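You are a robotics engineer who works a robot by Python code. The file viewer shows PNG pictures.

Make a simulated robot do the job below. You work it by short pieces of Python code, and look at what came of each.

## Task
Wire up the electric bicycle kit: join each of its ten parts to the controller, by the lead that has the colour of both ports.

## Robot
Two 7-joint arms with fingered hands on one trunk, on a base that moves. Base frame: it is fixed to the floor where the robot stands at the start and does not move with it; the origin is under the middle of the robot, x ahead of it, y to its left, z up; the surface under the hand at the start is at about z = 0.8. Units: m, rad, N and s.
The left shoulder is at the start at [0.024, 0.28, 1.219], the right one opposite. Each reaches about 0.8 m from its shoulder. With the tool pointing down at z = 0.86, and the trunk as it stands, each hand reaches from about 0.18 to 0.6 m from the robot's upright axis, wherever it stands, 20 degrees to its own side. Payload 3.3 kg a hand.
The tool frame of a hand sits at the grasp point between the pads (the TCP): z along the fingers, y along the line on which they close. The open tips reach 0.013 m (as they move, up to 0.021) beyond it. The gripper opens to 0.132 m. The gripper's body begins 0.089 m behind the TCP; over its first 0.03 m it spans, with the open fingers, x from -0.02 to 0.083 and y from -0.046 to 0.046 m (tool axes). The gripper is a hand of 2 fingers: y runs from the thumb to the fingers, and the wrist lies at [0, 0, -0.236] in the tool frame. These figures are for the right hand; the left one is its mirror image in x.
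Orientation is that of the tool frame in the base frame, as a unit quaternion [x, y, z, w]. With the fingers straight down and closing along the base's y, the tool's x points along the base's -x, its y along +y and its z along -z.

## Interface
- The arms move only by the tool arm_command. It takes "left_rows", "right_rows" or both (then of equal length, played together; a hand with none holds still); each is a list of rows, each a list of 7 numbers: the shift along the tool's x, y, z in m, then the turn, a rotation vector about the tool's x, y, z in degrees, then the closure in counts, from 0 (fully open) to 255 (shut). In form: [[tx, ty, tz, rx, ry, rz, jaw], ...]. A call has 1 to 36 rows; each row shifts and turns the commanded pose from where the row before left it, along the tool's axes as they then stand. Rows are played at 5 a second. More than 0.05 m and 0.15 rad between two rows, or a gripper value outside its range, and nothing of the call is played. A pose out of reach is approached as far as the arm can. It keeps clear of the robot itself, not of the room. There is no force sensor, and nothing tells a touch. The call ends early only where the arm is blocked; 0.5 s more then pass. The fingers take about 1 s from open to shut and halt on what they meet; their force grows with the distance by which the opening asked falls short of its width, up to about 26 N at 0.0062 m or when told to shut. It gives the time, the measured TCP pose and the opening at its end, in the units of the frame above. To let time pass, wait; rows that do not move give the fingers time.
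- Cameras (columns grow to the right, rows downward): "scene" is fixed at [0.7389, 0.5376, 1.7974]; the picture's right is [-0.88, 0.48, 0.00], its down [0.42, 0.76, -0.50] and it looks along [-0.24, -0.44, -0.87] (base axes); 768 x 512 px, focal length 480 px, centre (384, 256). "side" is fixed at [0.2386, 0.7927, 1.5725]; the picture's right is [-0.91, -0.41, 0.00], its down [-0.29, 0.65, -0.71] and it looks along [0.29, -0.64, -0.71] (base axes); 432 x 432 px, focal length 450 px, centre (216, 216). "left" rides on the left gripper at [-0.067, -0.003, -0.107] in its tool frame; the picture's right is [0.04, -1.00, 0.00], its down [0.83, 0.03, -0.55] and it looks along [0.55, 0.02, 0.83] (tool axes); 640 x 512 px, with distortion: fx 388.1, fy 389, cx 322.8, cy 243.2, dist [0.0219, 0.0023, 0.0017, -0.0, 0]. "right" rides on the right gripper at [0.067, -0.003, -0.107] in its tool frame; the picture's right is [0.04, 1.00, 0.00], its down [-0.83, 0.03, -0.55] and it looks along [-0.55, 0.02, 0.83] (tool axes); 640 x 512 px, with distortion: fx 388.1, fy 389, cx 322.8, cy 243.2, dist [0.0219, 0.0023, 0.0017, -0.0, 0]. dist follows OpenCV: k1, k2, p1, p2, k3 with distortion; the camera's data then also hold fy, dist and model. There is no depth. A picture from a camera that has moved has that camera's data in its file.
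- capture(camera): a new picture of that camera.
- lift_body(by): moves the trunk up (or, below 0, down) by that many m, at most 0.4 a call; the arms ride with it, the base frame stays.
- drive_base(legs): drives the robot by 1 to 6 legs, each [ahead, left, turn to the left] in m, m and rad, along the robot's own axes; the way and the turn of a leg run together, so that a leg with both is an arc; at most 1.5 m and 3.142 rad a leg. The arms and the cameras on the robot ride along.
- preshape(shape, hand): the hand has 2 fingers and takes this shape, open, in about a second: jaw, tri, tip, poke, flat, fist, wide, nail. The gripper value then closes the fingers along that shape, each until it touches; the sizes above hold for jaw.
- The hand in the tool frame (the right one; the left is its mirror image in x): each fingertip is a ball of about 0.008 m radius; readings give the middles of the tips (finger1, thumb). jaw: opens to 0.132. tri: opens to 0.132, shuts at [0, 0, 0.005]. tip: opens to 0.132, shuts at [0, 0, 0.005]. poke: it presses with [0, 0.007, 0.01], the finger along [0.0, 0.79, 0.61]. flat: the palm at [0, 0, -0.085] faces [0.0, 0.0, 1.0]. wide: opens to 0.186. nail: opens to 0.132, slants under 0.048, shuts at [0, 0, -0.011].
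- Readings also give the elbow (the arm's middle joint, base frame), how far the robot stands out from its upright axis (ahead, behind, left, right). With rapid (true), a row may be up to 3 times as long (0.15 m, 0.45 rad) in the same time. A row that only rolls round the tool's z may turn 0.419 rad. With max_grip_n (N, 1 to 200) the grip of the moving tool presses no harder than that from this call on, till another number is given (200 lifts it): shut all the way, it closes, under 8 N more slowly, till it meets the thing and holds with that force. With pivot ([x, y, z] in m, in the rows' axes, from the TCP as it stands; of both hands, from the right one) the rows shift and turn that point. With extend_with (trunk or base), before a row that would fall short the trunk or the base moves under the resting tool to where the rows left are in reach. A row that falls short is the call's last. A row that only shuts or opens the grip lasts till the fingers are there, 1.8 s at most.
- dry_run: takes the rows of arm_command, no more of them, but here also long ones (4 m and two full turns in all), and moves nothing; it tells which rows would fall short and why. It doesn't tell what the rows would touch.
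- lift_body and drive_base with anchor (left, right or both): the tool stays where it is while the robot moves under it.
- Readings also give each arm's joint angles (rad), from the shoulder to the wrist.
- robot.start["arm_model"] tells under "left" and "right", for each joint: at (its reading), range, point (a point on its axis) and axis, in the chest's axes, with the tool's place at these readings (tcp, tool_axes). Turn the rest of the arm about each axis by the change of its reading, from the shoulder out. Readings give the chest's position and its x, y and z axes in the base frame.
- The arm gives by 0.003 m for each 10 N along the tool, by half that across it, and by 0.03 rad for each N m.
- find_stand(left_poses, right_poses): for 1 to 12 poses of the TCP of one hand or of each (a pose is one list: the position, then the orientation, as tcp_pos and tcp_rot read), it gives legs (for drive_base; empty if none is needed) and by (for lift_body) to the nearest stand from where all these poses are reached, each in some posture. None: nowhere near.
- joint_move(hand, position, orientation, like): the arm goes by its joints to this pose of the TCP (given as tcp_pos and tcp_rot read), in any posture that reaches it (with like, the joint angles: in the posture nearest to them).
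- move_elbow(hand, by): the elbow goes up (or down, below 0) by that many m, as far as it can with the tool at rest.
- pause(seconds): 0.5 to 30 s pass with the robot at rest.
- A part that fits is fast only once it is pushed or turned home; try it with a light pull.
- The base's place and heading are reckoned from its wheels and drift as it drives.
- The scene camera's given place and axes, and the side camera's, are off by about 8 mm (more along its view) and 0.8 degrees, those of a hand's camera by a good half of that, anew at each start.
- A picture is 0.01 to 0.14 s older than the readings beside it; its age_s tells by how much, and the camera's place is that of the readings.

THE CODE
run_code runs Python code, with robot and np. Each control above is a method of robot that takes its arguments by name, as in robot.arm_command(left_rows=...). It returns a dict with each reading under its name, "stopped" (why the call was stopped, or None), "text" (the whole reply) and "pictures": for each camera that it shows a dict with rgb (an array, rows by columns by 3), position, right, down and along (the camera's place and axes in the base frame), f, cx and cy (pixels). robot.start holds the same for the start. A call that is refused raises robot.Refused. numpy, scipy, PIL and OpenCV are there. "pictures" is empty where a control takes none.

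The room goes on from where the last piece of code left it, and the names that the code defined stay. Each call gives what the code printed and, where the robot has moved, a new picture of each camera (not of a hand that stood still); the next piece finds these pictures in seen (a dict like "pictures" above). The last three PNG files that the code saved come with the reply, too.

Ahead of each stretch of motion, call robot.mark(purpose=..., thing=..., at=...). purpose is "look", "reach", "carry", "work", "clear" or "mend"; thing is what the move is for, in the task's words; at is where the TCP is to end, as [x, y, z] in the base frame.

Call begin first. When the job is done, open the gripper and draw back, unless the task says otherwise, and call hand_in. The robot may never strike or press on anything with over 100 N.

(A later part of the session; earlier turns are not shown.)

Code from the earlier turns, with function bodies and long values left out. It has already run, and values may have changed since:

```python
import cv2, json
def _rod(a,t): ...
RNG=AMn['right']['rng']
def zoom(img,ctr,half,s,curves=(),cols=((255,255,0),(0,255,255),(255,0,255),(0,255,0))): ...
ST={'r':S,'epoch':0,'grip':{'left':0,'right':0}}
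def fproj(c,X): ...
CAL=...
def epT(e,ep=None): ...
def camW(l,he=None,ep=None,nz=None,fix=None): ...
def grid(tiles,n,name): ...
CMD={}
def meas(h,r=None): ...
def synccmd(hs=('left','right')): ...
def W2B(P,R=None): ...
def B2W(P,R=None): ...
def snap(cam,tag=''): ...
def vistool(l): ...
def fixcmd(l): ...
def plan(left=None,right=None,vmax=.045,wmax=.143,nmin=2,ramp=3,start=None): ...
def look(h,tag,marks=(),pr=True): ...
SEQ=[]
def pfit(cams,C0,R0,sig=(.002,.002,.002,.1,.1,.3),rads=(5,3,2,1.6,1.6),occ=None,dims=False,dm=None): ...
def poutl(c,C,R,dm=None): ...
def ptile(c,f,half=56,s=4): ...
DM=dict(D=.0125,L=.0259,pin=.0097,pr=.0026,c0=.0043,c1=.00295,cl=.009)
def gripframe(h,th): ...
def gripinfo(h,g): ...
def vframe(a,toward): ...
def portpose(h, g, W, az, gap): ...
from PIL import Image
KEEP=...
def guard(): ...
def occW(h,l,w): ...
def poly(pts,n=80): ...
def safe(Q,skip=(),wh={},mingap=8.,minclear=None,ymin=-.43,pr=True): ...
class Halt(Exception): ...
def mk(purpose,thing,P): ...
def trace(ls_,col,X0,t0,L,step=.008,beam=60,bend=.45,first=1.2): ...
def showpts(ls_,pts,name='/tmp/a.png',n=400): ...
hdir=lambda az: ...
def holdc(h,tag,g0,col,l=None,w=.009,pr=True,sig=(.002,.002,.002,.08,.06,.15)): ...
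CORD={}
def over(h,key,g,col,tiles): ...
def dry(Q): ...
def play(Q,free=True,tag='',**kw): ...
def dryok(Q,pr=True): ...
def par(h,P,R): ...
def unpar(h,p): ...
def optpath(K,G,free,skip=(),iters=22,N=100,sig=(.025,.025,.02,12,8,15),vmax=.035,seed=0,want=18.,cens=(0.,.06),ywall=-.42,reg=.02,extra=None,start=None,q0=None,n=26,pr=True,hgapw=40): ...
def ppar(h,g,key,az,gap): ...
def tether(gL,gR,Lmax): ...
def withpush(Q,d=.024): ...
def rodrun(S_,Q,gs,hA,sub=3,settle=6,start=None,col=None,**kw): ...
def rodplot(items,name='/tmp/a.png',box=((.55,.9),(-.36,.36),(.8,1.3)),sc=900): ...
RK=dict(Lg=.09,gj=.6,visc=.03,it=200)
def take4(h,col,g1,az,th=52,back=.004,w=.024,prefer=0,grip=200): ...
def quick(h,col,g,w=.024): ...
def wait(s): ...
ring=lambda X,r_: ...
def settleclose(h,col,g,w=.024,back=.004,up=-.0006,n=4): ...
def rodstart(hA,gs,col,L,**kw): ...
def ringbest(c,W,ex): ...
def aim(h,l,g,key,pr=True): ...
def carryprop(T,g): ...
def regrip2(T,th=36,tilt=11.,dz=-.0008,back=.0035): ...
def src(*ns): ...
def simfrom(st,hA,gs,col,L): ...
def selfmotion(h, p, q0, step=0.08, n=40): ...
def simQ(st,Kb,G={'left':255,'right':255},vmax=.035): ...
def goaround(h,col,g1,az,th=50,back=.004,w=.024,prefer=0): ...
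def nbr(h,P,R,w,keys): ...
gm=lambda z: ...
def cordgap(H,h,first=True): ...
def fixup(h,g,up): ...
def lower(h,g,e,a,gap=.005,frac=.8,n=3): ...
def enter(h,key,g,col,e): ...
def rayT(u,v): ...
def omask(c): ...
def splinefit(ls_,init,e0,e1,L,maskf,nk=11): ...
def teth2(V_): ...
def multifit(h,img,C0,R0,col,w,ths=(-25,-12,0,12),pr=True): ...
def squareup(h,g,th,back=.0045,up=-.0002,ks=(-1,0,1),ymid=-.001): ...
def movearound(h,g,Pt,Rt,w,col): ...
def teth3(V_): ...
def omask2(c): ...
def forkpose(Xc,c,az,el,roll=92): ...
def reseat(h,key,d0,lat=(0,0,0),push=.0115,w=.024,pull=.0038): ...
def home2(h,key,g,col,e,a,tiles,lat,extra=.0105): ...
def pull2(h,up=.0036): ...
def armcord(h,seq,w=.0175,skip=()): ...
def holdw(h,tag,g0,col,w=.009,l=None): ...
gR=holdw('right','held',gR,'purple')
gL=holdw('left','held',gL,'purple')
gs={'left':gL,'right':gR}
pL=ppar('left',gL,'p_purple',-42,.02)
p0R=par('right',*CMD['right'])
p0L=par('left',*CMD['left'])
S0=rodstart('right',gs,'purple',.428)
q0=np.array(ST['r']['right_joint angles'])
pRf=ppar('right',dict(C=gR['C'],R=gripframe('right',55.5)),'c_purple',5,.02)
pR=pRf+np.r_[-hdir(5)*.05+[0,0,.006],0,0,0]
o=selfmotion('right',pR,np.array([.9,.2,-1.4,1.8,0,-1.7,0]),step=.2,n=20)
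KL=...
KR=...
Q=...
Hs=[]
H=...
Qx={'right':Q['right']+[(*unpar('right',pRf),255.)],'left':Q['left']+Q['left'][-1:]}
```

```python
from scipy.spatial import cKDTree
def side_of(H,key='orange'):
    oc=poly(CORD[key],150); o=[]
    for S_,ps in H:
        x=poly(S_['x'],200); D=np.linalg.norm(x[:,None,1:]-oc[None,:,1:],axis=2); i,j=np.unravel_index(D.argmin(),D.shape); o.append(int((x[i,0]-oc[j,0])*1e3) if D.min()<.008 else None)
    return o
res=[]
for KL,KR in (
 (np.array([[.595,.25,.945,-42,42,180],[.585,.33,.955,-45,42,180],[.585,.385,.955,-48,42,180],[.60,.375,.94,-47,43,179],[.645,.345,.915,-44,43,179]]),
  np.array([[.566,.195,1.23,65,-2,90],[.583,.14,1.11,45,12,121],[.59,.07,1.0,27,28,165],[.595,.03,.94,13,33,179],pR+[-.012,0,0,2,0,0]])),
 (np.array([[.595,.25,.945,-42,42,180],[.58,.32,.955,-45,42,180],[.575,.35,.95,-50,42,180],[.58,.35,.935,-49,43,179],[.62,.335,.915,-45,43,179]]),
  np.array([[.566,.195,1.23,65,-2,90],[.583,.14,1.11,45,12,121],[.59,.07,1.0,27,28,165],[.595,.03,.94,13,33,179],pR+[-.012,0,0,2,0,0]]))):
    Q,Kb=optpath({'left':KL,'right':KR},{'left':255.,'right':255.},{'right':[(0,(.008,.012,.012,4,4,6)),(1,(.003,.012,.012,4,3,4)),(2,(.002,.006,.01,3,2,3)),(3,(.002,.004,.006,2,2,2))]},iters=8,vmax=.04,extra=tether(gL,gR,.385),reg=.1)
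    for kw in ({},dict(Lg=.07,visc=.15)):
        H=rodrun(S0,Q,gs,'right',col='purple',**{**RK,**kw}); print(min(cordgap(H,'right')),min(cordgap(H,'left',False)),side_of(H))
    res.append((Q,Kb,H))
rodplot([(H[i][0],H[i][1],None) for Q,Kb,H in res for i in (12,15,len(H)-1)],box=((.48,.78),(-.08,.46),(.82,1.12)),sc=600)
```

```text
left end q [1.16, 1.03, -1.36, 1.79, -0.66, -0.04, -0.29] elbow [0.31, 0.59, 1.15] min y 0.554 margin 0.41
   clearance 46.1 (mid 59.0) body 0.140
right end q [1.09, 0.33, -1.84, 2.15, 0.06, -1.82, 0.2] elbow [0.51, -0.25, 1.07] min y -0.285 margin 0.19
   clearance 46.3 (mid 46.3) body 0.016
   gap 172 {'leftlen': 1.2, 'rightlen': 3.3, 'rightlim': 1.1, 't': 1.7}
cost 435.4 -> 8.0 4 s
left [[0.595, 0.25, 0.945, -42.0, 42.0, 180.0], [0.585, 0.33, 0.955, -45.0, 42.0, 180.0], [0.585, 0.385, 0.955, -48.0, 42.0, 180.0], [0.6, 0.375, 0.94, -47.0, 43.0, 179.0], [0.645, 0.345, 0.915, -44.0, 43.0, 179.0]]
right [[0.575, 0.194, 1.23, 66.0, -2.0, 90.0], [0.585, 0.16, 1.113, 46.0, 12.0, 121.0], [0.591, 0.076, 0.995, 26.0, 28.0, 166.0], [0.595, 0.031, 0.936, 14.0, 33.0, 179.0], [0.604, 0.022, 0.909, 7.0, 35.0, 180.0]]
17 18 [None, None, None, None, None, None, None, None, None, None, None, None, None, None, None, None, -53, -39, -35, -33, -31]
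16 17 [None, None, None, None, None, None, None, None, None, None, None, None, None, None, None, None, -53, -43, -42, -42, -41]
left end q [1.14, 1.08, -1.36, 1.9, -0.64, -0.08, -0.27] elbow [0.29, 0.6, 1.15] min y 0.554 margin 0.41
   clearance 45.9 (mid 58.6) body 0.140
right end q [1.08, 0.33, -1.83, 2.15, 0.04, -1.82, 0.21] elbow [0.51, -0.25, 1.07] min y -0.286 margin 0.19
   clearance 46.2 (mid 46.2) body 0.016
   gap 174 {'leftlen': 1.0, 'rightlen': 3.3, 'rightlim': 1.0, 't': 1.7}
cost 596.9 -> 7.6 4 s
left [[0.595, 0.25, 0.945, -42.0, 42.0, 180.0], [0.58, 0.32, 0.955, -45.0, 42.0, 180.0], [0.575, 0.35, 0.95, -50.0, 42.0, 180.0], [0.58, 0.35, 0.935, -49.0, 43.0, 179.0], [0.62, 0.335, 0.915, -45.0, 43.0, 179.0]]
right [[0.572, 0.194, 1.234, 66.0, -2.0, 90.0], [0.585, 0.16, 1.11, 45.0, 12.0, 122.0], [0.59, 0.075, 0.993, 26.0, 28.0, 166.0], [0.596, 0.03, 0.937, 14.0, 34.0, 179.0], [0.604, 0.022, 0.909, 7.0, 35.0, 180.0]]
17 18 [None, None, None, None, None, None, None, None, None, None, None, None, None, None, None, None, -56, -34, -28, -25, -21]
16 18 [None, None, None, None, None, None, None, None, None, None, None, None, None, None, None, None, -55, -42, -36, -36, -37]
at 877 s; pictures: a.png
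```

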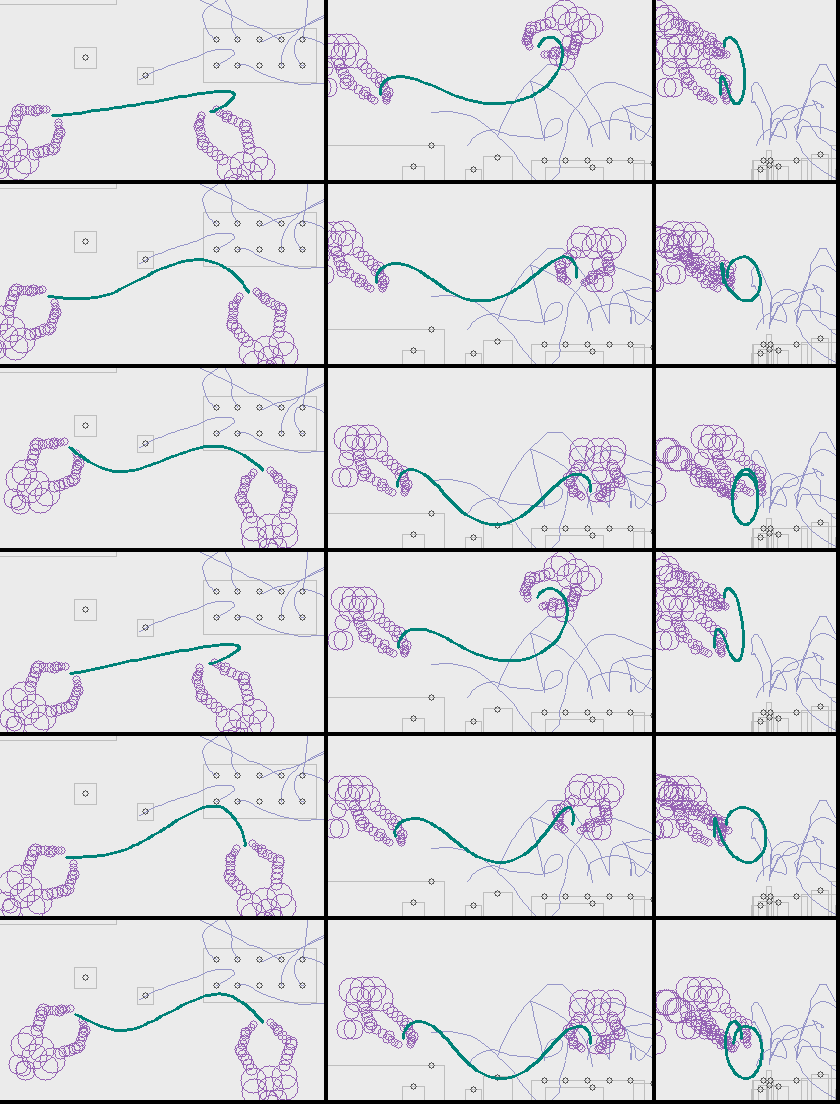

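```python
Q,Kb,H=res[1]; Qx={'right':Q['right']+[(*unpar('right',pRf),255.)],'left':Q['left']+[(*unpar('left',pL),255.)]}
ok=dryok(withpush(Qx,.036)); print(len(Q['left']),ok)
if ok:
    mk('carry','purple lead',pRf[:3]); r=play(Q,free=False,max_grip_n=18)
    if r['stopped']: raise Halt(r['stopped'])
    SEQ.clear(); lR=look('right','front',pr=False); lL=look('left','front',pr=False); gR=holdw('right','front',gR,'purple',l=lR); gL=holdw('left','front',gL,'purple',l=lL); grid(SEQ,2,'/tmp/a.png'); print(ST['r']['left_fingertips'],ST['r']['right_fingertips'])
```

```text
19 True
left meas-cmd mm [ 0.4 -1.   0.9] mrad [ 2.1  3.  -3.5] w 0.0128 q [1.25, 1.09, -1.5, 1.92, -0.59, -0.07, -0.23]
right meas-cmd mm [0.1 3.2 0. ] mrad [2.7 1.2 6. ] w 0.0122 q [1.07, 0.32, -1.81, 2.15, 0.02, -1.83, 0.22]
front     up -3.9 side 0.2 along 5.2 theta 64.1 yaw 0.8 roll 1.2 (74/101) col 1.00 w 0.0122
front     up -0.4 side -0.7 along 4.0 theta 48.0 yaw -1.3 roll -0.2 (94/110) col 1.00 w 0.0128
[[-0.0003, 0.0108, 0.0044], [-0.0007, -0.0117, 0.003]] [[-0.0006, 0.0113, 0.0039], [-0.0006, -0.0122, 0.0041]]
at 882 s; pictures: scene, right, left, side, a.png
```

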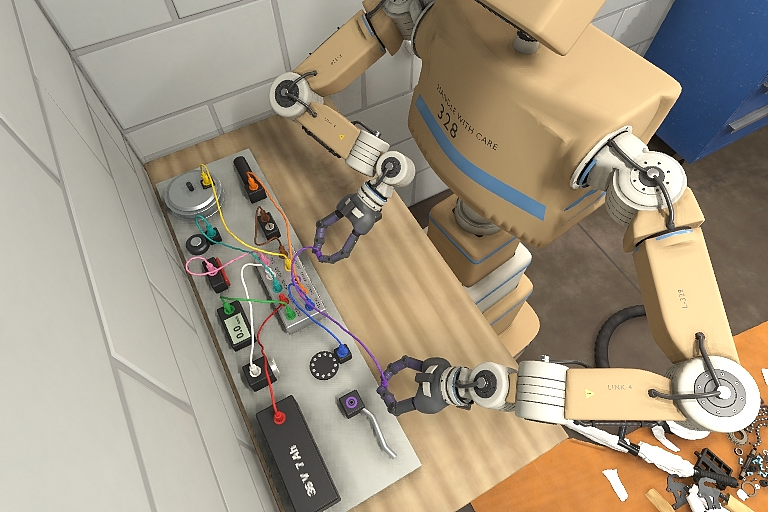

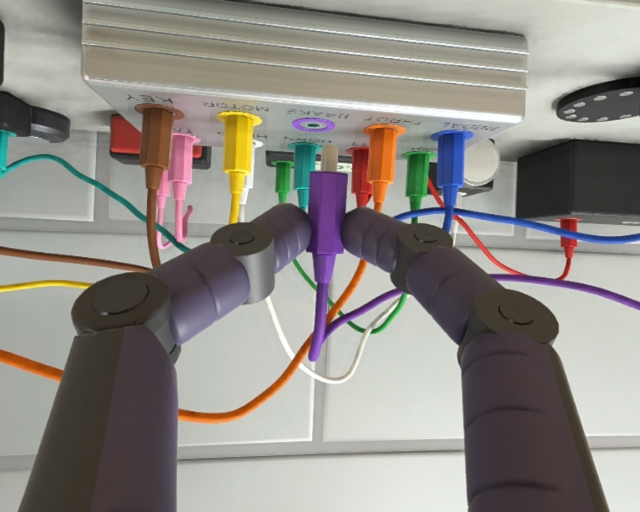

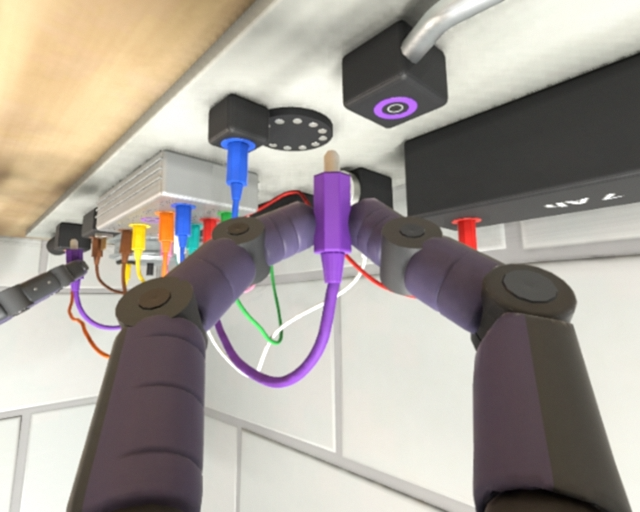

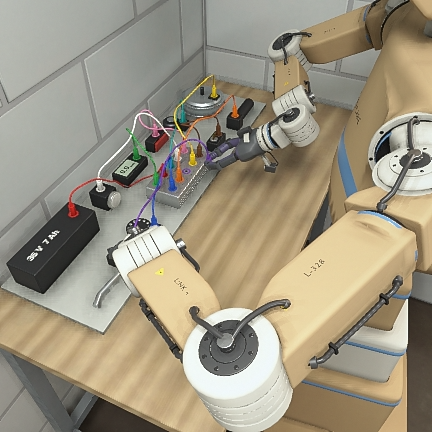

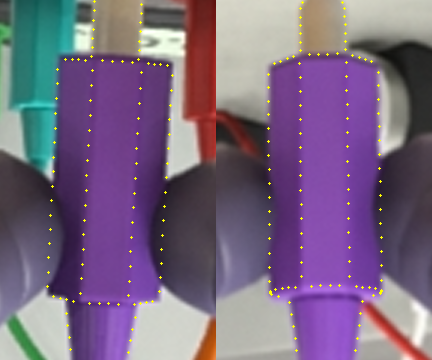

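```python
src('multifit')
P,R=vistool(lR); cR_=camW(lR); cL_=camW(lL); print(list(lR['rings']),list(lL['rings']))
t=[]
for th in (55,64):
    g=dict(C=gR['C'],R=_rod(np.array([0,1.,0]),np.radians(th-64.1))@gR['R']); k=dict(C=P+R@g['C'],R=R@g['R']); print(th,np.round(k['C'],4),np.round(np.degrees(k['R'][:2,2]),1)); t.append(ptile(cL_,k,(25,35),8))
grid(t,2,'/tmp/a.png')
ls=[snap('scene'),snap('side'),lL,lR]; A=P+R@(gR['C']-gR['R'][:,2]*.022); pp=trace(ls,'purple',A,[.15,0,1.],.43,first=.4); showpts(ls,pp,'/tmp/b.png'); print(np.round(pp[::3],3).tolist())
```

```text
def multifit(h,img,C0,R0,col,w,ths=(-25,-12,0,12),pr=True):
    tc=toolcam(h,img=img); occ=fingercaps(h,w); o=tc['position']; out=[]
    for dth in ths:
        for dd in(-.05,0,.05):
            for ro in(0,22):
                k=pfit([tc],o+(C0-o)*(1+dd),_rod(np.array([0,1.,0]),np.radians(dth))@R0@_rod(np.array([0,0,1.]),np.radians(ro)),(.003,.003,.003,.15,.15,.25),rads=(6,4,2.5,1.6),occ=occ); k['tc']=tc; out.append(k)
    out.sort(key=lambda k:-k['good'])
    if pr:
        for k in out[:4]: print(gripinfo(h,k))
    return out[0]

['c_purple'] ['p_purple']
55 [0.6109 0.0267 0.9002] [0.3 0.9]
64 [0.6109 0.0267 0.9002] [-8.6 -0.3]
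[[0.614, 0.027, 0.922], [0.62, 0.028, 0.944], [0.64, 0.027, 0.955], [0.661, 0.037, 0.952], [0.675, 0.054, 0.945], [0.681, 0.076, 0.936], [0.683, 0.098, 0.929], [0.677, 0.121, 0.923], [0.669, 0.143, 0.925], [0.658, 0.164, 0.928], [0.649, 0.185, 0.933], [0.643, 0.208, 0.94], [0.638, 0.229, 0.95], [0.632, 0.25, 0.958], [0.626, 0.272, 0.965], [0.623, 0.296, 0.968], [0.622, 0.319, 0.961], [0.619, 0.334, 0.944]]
at 882 s; pictures: a.png, b.png
```

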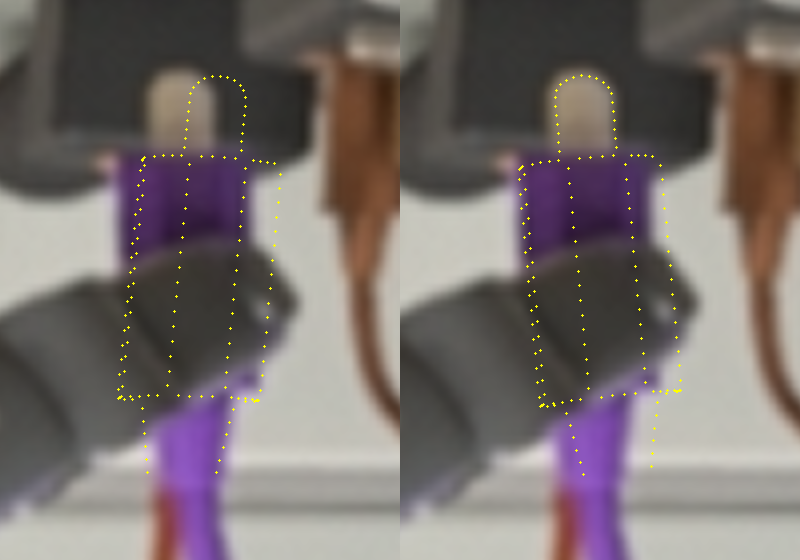

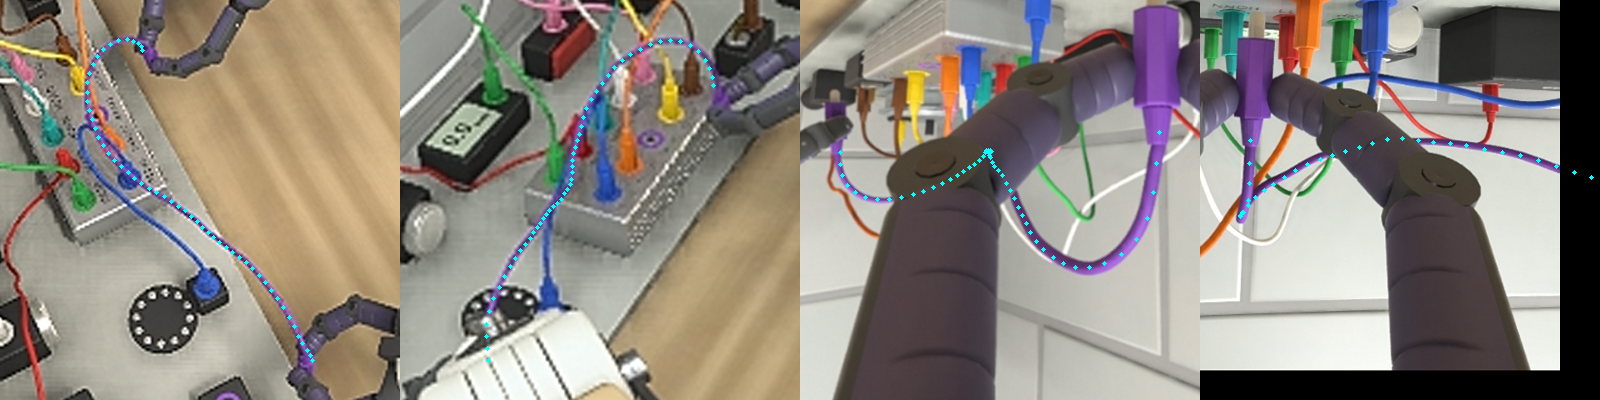

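```python
gR=dict(gR,R=_rod(np.array([0,1.,0]),np.radians(-2.8))@gR['R']); gR=fixup('right',gR,-.002); print(gripinfo('right',gR)); fixcmd(lR); fixcmd(lL)
PR,RR=W2B(*portpose('right',gR,CAL['W']['c_purple'],5,.010)); PL_,RL=W2B(*portpose('left',gL,CAL['W']['p_purple'],-42,.012)); print(np.round(par('right',PR,RR),3),np.round(par('left',PL_,RL),3))
Q=plan(right=[(PR-hdir(5)*.022+[0,0,.003],RR,255.),(PR,RR,255.)],left=[(PL_+[-.018,.005,.012],RL,255.),(PL_,RL,255.)],vmax=.015,ramp=1)
print(len(Q['right']),[nbr('right',*B2W(p,r_),.0115,['c_orange','c_yellow']) for p,r_,_ in Q['right'][-2:]],nbr('right',*B2W(PR-[0,0,.0197],RR),.0115,['c_orange','c_yellow']),nbr('right',*B2W(PR-[0,0,.023],RR),.0115,['c_orange','c_yellow']))
if dryok(withpush(Q,.03)) and safe(Q,minclear=1,wh={'left':.012,'right':.012}):
    mk('carry','purple lead',PR); r=play(Q,free=False)
    tiles=[]; SEQ.clear(); gR,eR,aR,lR=over('right','c_purple',gR,'purple',tiles); gL,eL,aL,lL=over('left','p_purple',gL,'purple',tiles); grid(tiles,2,'/tmp/a.png')
```

```text
up -2.0 side 0.2 along 5.4 theta 61.3 yaw 0.8 roll 1.2 (74/101)
right vis-cmd mm [ 0.3  3.2 -0.1] mrad [0.2 1.1 5.5]
left vis-cmd mm [ 0.5 -1.   0.1] mrad [ 1.2  2.5 -5.5]
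[  0.665   0.027   0.892   4.557  28.655 180.924] [  0.681   0.32    0.884 -43.193  41.964 178.217]
6 [(11.3, 'rel', 'tnail'), (9.3, 'rel', 'tdist')] (4.1, 'body', 'tdist') (3.3, 'body', 'tknuck')
left n6 margin 0.64(q4) end [1.19, 0.88, -1.49, 1.61, -0.53, -0.04, -0.29] elbow y 0.57..0.60 z>1.14 clear ((29.3, 'brake', 'tnail'), 5)
right n6 margin 0.20(q6) end [1.16, 0.29, -1.9, 1.91, -0.06, -1.66, 0.39] elbow y -0.25..-0.24 z>1.08 clear ((7.6, 'c_yellow.cord', 'tknuck'), 5)
arm gap 0.265 hand gap ((230.5, 'fknuck', 'fmid'), 5)
left meas-cmd mm [-0.3  1.9  0.9] mrad [-1.   1.1  1.7] w 0.0128 q [1.2, 0.89, -1.5, 1.65, -0.53, -0.05, -0.28]
right meas-cmd mm [ 1.3 -0.4 -0. ] mrad [ 2.7 -1.9 -1.1] w 0.0122 q [1.18, 0.29, -1.92, 1.92, -0.05, -1.68, 0.39]
over      up -1.7 side 0.1 along 5.6 theta 59.2 yaw 0.5 roll 1.9 (72/102) col 0.81 w 0.0122
tip-port mm [ 1.   0.5 11.1] tilt deg [ 2.3 -0.1] ring 5 [-9.1  3.1 -0.8] marks []
Traceback (most recent call last):
  File "code532", line 8, in <module>
    tiles=[]; SEQ.clear(); gR,eR,aR,lR=over('right','c_purple',gR,'purple',tiles); gL,eL,aL,lL=over('left','p_purple',gL,'purple',tiles); grid(tiles,2,'/tmp/a.png')
                                       ~~~~^^^^^^^^^^^^^^^^^^^^^^^^^^^^^^^^^^^^^^
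  File "code240", line 10, in over
    l=look(h,'over',pr=False); g=holdc(h,'over',refit(h,g,col,l),col,l=l); e,a=aim(h,l,g,key); tiles.append(g['tile']); return g,e,a,l
                                                                               ~~~^^^^^^^^^^^
  File "code342", line 15, in aim
    g['tile']=zoom(c['rgb'],(325,175),(60,75),4,[poutl(g['tc'],g['C'],g['R']),v['pts'][::2]]); return tip-X,a
              ~~~~^^^^^^^^^^^^^^^^^^^^^^^^^^^^^^^^^^^^^^^^^^^^^^^^^^^^^^^^^^^^^^^^^^^^^^^^^^^
  File "code13", line 19, in zoom
    cv2.circle(o,(int(round((p[0]-x0)*s)),int(round((p[1]-y0)*s))),1,cols[i%len(cols)],-1)
    ~~~~~~~~~~^^^^^^^^^^^^^^^^^^^^^^^^^^^^^^^^^^^^^^^^^^^^^^^^^^^^^^^^^^^^^^^^^^^^^^^^^^^^
cv2.error: OpenCV(4.12.0) :-1: error: (-5:Bad argument) in function 'circle'
> Overload resolution failed:
>  - Can't parse 'center'. Sequence item with index 0 has a wrong type
>  - Can't parse 'center'. Sequence item with index 0 has a wrong type
at 883 s; pictures: scene, right, left, side
```

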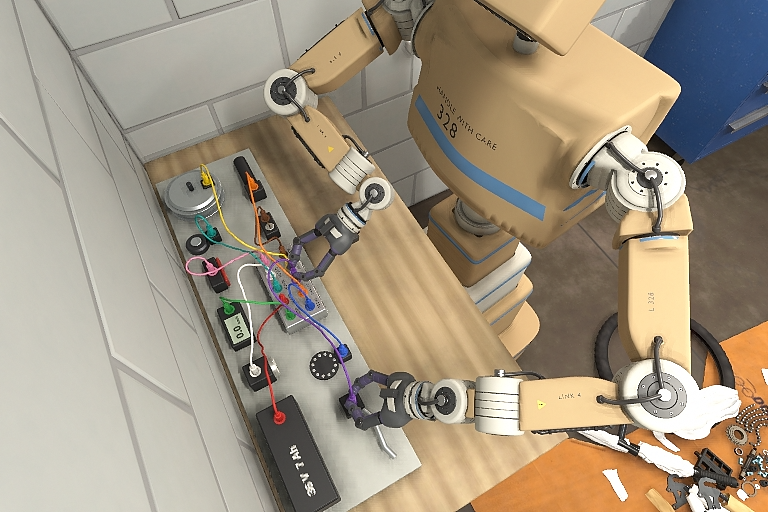

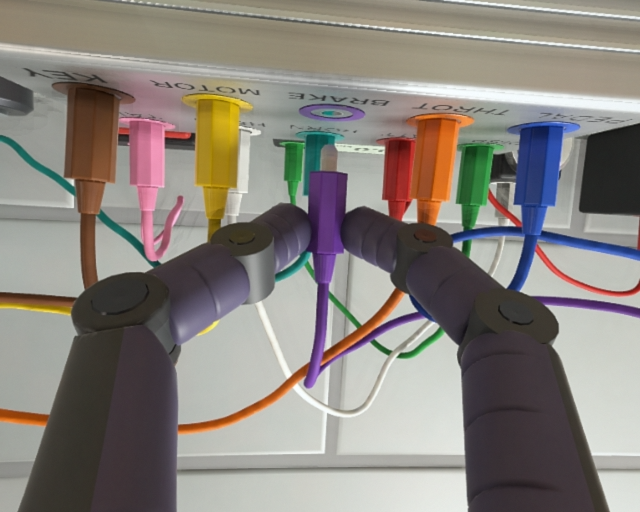

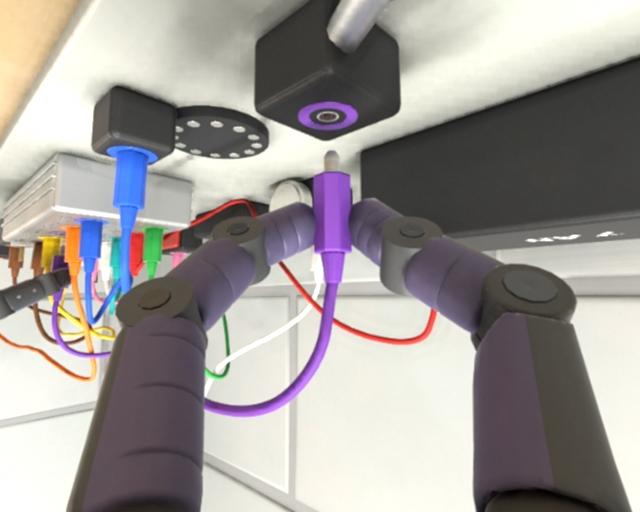

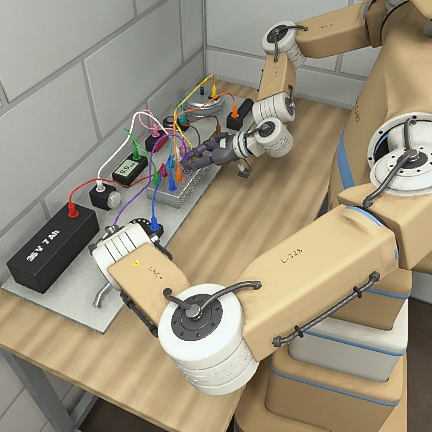

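```python
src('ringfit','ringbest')
lR=look('right','over',pr=False); lL=look('left','over',pr=False); print(list(lR['rings']),list(lL['rings']),np.round(lR['nz']*1e3,1)); SEQ.clear(); gR=holdw('right','over',gR,'purple',l=lR); cR_=camW(lR); cL_=camW(lL); P,R=vistool(lR)
def circ(W,r,n=40): a=np.linspace(0,2*np.pi,n,endpoint=False); return W+np.c_[r*np.cos(a),r*np.sin(a),0*a]
W=CAL['W']['c_purple']; ov=[fproj(cR_,np.vstack([circ(W,.0105),circ(W,.0065)])),poutl(gR['tc'],gR['C'],gR['R'])]+[poutl(cR_,CAL['W'][k]+[0,0,.013],vframe([0,0,-1.],[1.,0,0])) for k in ('c_yellow','c_orange')]
Image.fromarray(zoom(cR_['rgb'],(330,150),(150,75),4,ov)).save('/tmp/a.png')
k=dict(C=P+R@gR['C'],R=R@gR['R']); ov=[poutl(cL_,k['C'],k['R'])]+[poutl(cL_,CAL['W'][k_]+[0,0,.013],vframe([0,0,-1.],[1.,0,0])) for k_ in ('c_yellow','c_orange')]
Image.fromarray(np.hstack([zoom(cL_['rgb'],(60,258),(28,38),10,ov),zoom(cL_['rgb'],(60,258),(28,38),10)])).save('/tmp/b.png'); print(DM)
```

```text
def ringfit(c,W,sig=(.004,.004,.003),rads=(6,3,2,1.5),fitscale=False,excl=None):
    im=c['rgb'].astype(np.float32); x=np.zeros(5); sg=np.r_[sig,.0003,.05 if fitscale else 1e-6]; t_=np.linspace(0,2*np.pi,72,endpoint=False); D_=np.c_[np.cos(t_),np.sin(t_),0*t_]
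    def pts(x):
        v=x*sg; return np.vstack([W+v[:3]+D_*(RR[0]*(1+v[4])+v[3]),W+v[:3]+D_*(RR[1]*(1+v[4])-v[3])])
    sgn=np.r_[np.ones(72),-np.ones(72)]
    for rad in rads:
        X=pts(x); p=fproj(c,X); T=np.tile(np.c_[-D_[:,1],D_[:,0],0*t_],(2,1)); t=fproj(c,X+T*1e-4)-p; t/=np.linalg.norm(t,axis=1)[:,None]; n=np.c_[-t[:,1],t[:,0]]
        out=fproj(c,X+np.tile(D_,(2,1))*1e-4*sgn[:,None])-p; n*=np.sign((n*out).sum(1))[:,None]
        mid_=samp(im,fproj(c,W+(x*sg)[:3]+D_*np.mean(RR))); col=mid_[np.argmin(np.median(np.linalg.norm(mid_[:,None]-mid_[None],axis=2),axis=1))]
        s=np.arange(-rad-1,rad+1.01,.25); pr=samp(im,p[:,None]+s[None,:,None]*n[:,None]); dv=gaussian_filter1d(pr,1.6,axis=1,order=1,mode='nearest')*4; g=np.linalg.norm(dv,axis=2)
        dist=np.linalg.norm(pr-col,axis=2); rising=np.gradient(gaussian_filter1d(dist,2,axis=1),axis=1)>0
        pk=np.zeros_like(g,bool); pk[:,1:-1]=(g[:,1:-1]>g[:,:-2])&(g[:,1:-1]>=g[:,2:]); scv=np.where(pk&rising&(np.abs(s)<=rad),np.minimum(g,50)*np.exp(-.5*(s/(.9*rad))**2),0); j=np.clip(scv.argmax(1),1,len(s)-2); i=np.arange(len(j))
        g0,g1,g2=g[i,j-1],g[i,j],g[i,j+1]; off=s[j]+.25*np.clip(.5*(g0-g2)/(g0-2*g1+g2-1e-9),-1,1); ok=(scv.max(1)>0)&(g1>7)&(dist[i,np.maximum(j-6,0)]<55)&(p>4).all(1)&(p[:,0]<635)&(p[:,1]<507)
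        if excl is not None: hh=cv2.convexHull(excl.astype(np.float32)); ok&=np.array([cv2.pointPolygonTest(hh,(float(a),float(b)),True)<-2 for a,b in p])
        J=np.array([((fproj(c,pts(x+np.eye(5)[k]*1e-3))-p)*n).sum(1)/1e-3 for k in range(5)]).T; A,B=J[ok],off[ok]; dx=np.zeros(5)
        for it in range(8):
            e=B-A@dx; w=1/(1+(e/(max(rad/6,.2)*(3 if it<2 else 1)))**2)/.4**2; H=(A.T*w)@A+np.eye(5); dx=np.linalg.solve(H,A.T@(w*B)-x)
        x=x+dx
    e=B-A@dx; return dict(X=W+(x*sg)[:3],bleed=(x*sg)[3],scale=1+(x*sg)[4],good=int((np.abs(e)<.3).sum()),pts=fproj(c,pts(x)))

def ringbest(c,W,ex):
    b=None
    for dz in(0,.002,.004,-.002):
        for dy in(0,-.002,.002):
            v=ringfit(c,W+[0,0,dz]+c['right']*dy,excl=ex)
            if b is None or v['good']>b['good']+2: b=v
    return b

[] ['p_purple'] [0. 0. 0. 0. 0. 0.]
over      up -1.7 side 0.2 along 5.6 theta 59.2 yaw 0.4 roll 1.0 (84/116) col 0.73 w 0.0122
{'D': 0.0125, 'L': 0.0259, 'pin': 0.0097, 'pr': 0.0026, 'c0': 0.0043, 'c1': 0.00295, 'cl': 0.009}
at 883 s; pictures: a.png, b.png
```

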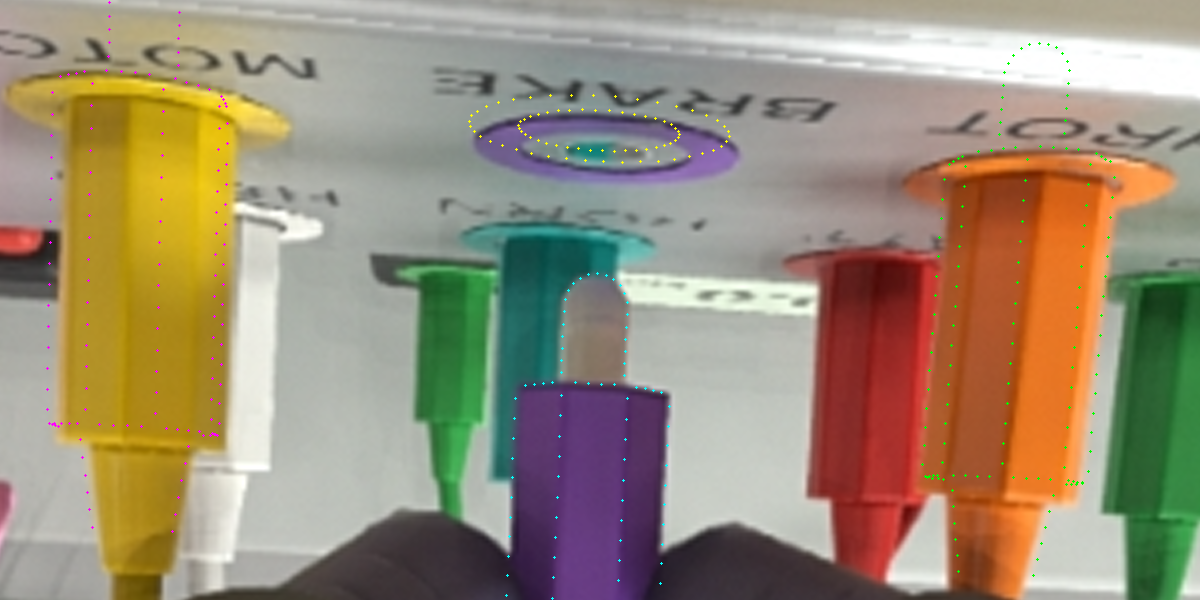

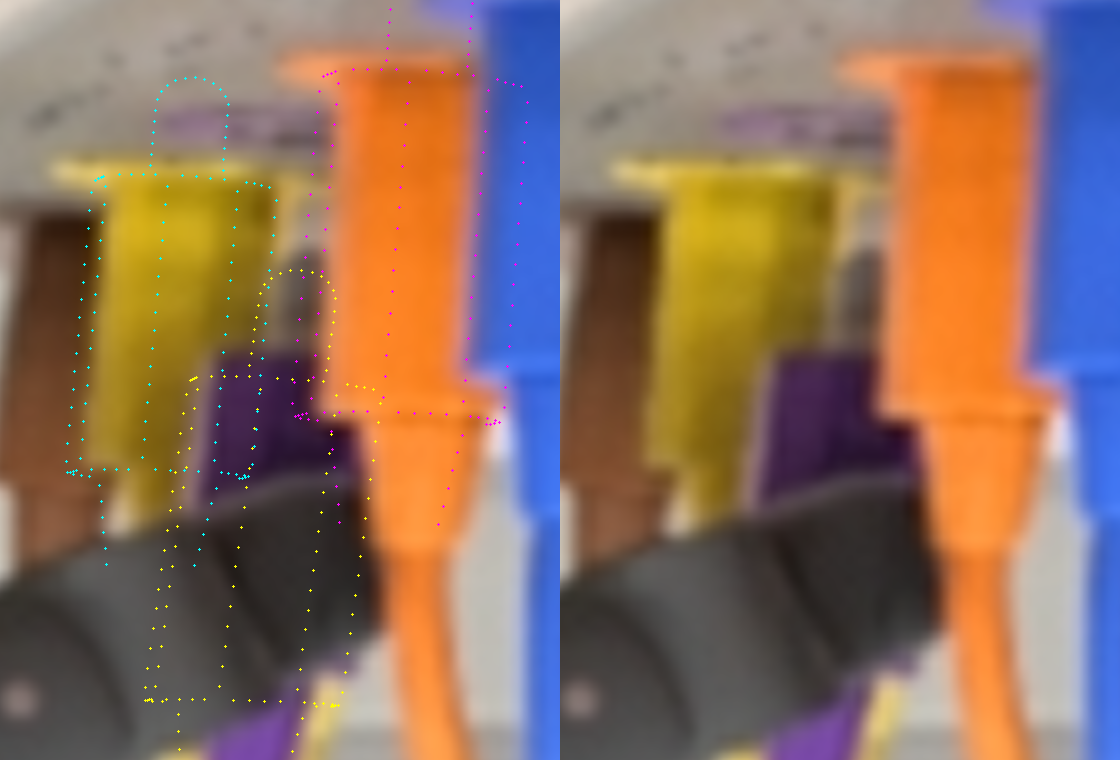

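```python
from scipy.optimize import least_squares
def rowfix(l,keys=('c_brown','c_yellow','c_orange','c_blue'),d0=(0,0,.0015),ringkeys=('c_purple',),pr=True):
    # shift of the camera that puts the seated plugs of the near row where they are known to be
    l['nz']=np.zeros(6); c=camW(l); obs=[]; occ=occW(l['cam'],l,.012)
    for k in keys:
        C0=CAL['W'][k]+[0,0,DM['L']/2]; best=None
        for ro in (0,15,30):
            f=pfit([c],C0+d0,_rod(np.array([0,0,1.]),np.radians(ro))@vframe([0,0,-1.],[1.,0,0]),(.002,.002,.002,.02,.02,.3),rads=(4,2.5,1.6),occ=occ)
            if best is None or f['good']>best['good']: best=f
        if pr: print(k,np.round((best['C']-C0)*1e3,1),best['good'],best['n'])
        if best['good']>40: obs.append((C0,fproj(c,best['C'][None])[0]))
    def res(x): cc=dict(c,position=np.array(c['position'])+x); return np.concatenate([fproj(cc,C0[None])[0]-u for C0,u in obs])
    s=least_squares(res,np.zeros(3),x_scale=.001,loss='soft_l1',f_scale=.5); l['nz']=np.r_[epT(l['epoch'])[0].T@s.x,0,0,0]
    if pr: print('camera shift mm',np.round(s.x*1e3,2),'res px',np.round(s.fun,1))
    return s.x
def aim3(h,l,g,key):
    P,R=vistool(l); X=CAL['W'][key]; a=R@g['R'][:,2]; tip=P+R@(g['C']+g['R'][:,2]*(DM['L']/2+DM['pin'])); c=camW(l); b=P+R@np.mean(ST['r'][h+'_fingertips'],0)-X
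    print('tip-port mm',np.round((tip-X)*1e3,1),'tilt deg',np.round(np.degrees(a[:2]),1),'ball line',np.round(b*1e3,1))
    g['tile']=zoom(c['rgb'],(328,170),(60,75),4,[poutl(g['tc'],g['C'],g['R']),fproj(c,np.vstack([circ(X,RR_[0]),circ(X,RR_[1])]))]); return tip-X,a
print(RR.shape if hasattr(RR,'shape') else RR, 'RR' in KEEP)
```

```text
(3, 3) True
at 883 s; pictures: none, as the robot has not moved
```

```python
guard(); print(RR); RR_=RR
tiles=[]; SEQ.clear(); gR,eR,aR,lR=over('right','c_purple',gR,'purple',tiles); print(np.round(lR['nz']*1e3,1)); gL,eL,aL,lL=over('left','p_purple',gL,'purple',tiles)
l2=dict(lR); rowfix(l2); gR2=dict(gR); e2,a2=aim3('right',l2,gR2,'c_purple'); tiles.append(gR2['tile']); grid(tiles,3,'/tmp/a.png')
```

```text
restored Wp
restored RR
restored row
[0.010685499999999999, 0.0068089000000000005]
over      up -1.7 side 0.2 along 5.6 theta 59.0 yaw 0.3 roll 0.8 (82/117) col 0.72 w 0.0122
tip-port mm [ 0.9 -0.1  9.4] tilt deg [ 2.6 -0.3] ring 109 [0.2 0.6 1.8] marks []
[0. 0. 0. 0. 0. 0.]
over      up 0.3 side -0.8 along 3.8 theta 46.8 yaw -1.1 roll 0.1 (94/115) col 1.00 w 0.0128
tip-port mm [-0.4  1.9 13.3] tilt deg [ 0.8 -0.9] ring 112 [ 0.6 -0.5 -0.4] marks ['p_purple']
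c_brown [ 0.1 -0.3  1.6] 84 139
c_yellow [1.1 0.4 1.2] 88 144
c_orange [0.9 0.2 1.5] 94 141
c_blue [0.4 1.1 1.5] 88 137
camera shift mm [ 0.78 -0.23 -1.66] res px [ 0.3 -0.2 -1.5  0.5  1.9 -0.2 -0.3 -0. ]
tip-port mm [1.8 0.3 9.5] tilt deg [ 2.6 -0.3] ball line [-1.2 -0.3 38.4]
at 883 s; pictures: a.png
```

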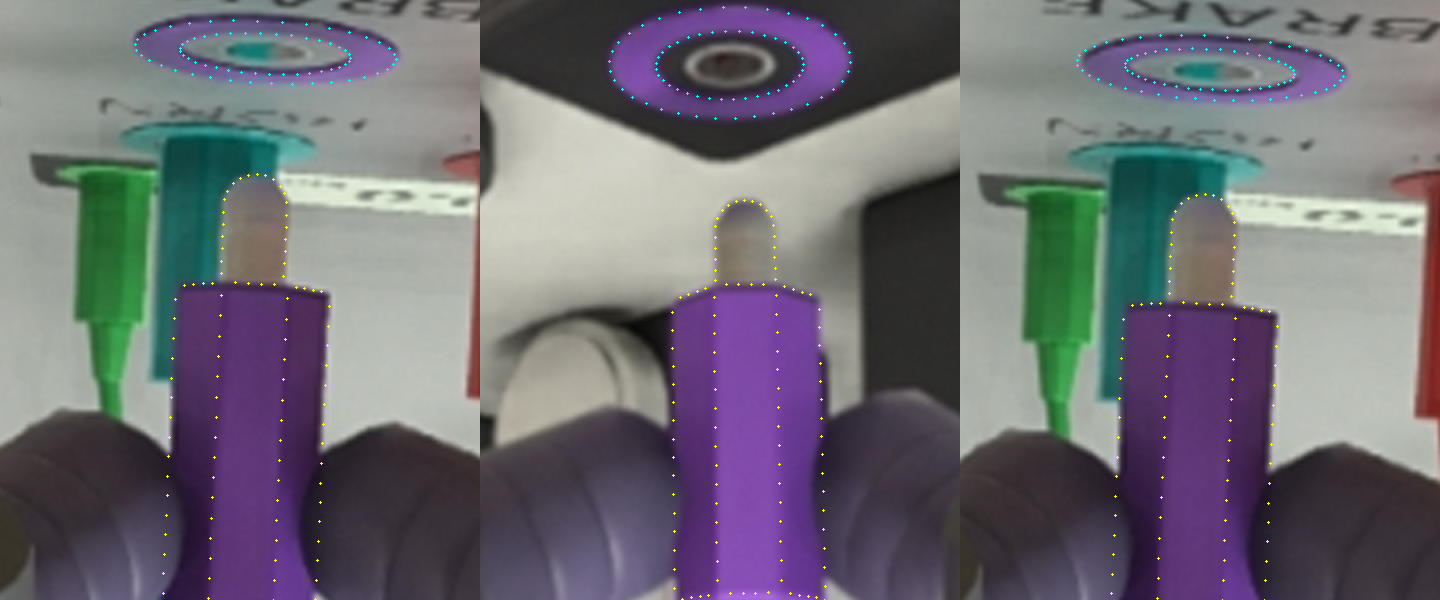

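```python
eR=np.array([.0007,-.0001,.0094]); Q={'right':lower('right',gR,eR,aR,gap=.004,frac=.3),'left':lower('left',gL,eL,aL,gap=.0045)}
mk('carry','purple lead',Q['right'][-1][0]); play(Q,free=False)
tiles=[]; gR,eR,aR,lR=over('right','c_purple',gR,'purple',tiles); gL,eL,aL,lL=over('left','p_purple',gL,'purple',tiles); l2=dict(lR); rowfix(l2,pr=False); e2,a2=aim3('right',l2,dict(gR),'c_purple'); grid(tiles,2,'/tmp/a.png')
Image.fromarray(zoom(lL['c']['rgb'],(62,268),(28,38),10)).save('/tmp/b.png')
```

```text
right meas-cmd mm [ 1.5 -0.4 -1.1] mrad [ 4.5 -9.1  0.9] w 0.0122 q [1.17, 0.29, -1.92, 1.92, -0.05, -1.66, 0.4]
left meas-cmd mm [-0.5  1.3  1.5] mrad [ 0.4 -1.3  3.8] w 0.0128 q [1.19, 0.87, -1.5, 1.62, -0.53, -0.06, -0.29]
over      up -1.7 side 0.2 along 5.6 theta 59.3 yaw 0.2 roll 1.4 (73/102) col 0.90 w 0.0122
tip-port mm [2.  0.2 4.1] tilt deg [ 1.8 -0.2] ring 72 [-0.8  0.4  2.2] marks []
over      up 1.1 side -0.8 along 3.5 theta 46.2 yaw -1.2 roll 0.3 (84/116) col 1.00 w 0.0128
tip-port mm [0.3 0.6 5. ] tilt deg [ 0.7 -0.6] ring 96 [-0.8 -0.2 -2.4] marks []
tip-port mm [0.7 0.7 4.4] tilt deg [ 1.8 -0.2] ball line [-1.9  0.  33.4]
at 884 s; pictures: scene, right, left, side, a.png, b.png
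```

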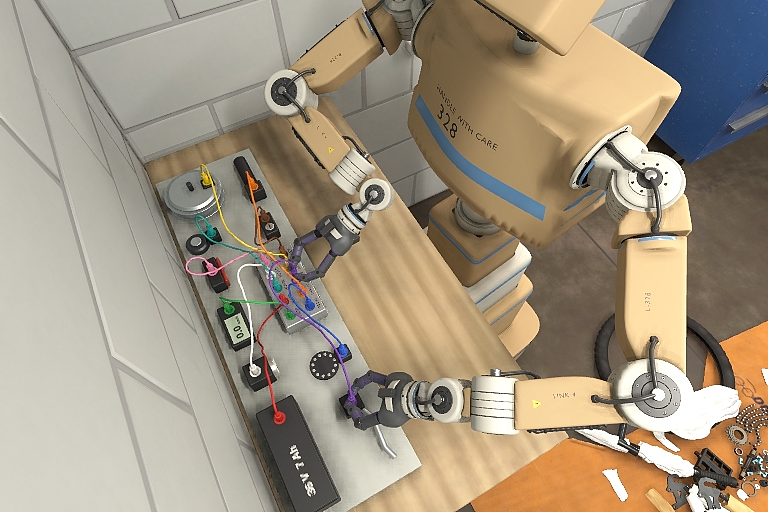

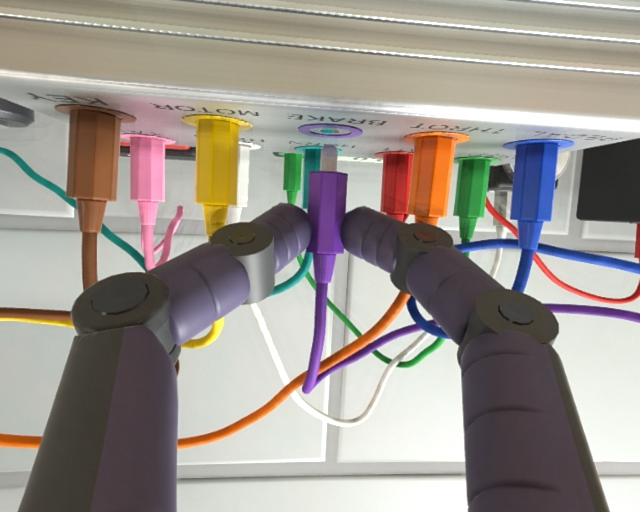

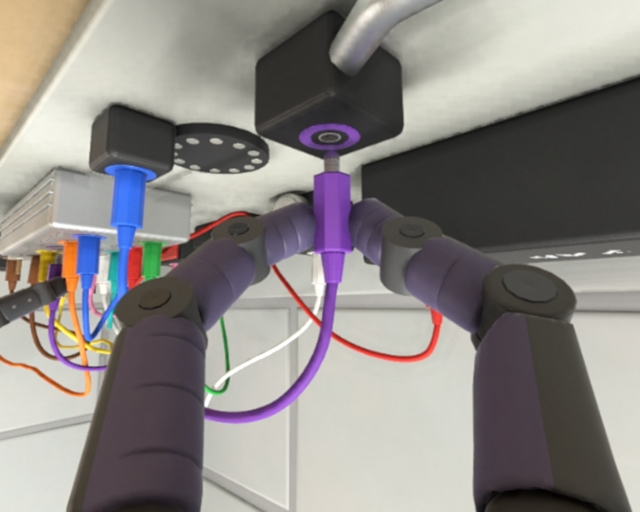

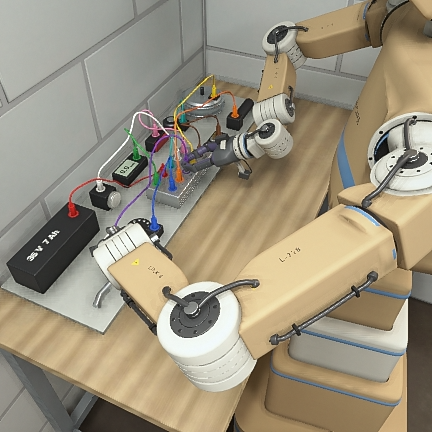

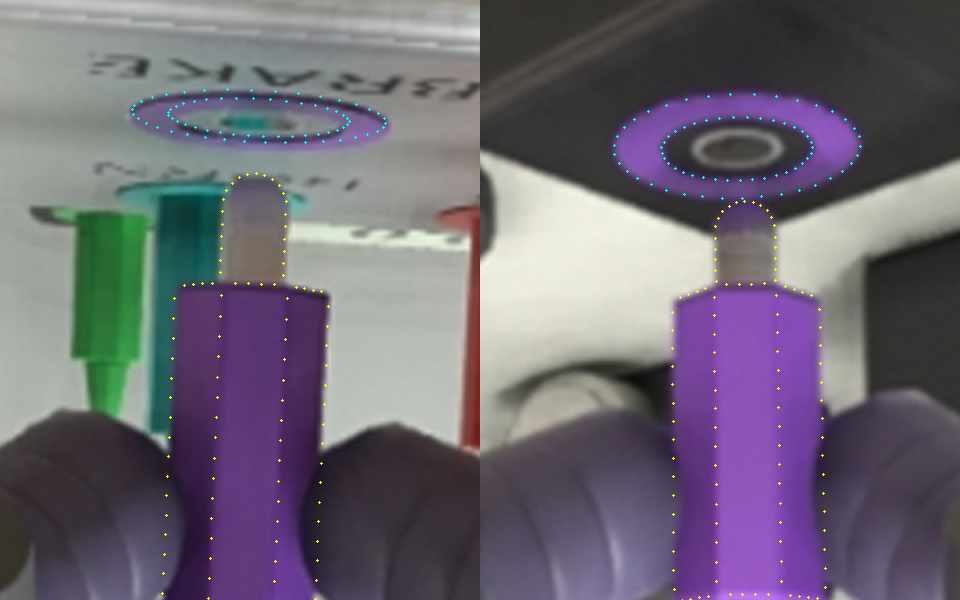

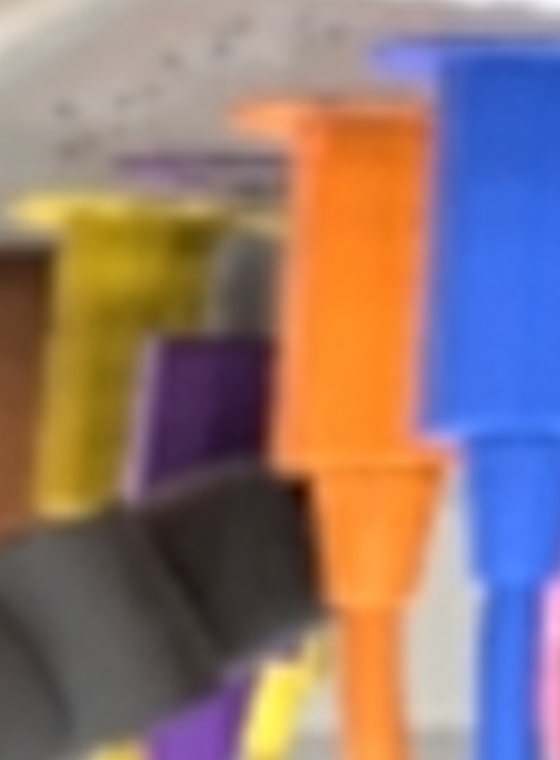

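```python
h='right'; e=np.array([.0002,-.0001,.0042]); P,R=CMD[h]; off0=meas(h)[0]-P; ST['off0']=off0; z0=meas(h)[0][2]; mk('work','purple lead',P-e-[0,0,.0097])
play({h:[(P-[e[0],e[1],.002],R,255.),(P-e+[0,0,-.0036],R,255.)]},free=False); print('lag',np.round((meas(h)[0]-CMD[h][0]-off0)*1e3,1))
l=look(h,'entering',pr=False); rowfix(l,pr=False); gR=holdc(h,'entering',gR,'purple',l=l); eR,aR=aim3(h,l,gR,'c_purple'); lL=snap('left')
Image.fromarray(np.hstack([gR['tile'],cv2.resize(zoom(lL['c']['rgb'],(62,268),(28,38),10),(442,600))])).save('/tmp/a.png')
```

```text
right meas-cmd mm [1.  0.  0.1] mrad [  5.6 -10.8  -0.9] w 0.0122 q [1.18, 0.27, -1.96, 1.9, -0.04, -1.65, 0.43]
lag [-0.5  0.4  1.2]
entering  up -4.4 side 0.3 along 4.9 theta 59.0 yaw 0.8 roll 1.9 (87/118) col 1.00 w 0.0122
tip-port mm [ 3.2  0.6 -2.2] tilt deg [2.2 0.4] ball line [-3.1 -0.6 25.9]
at 885 s; pictures: scene, right, side, a.png
```

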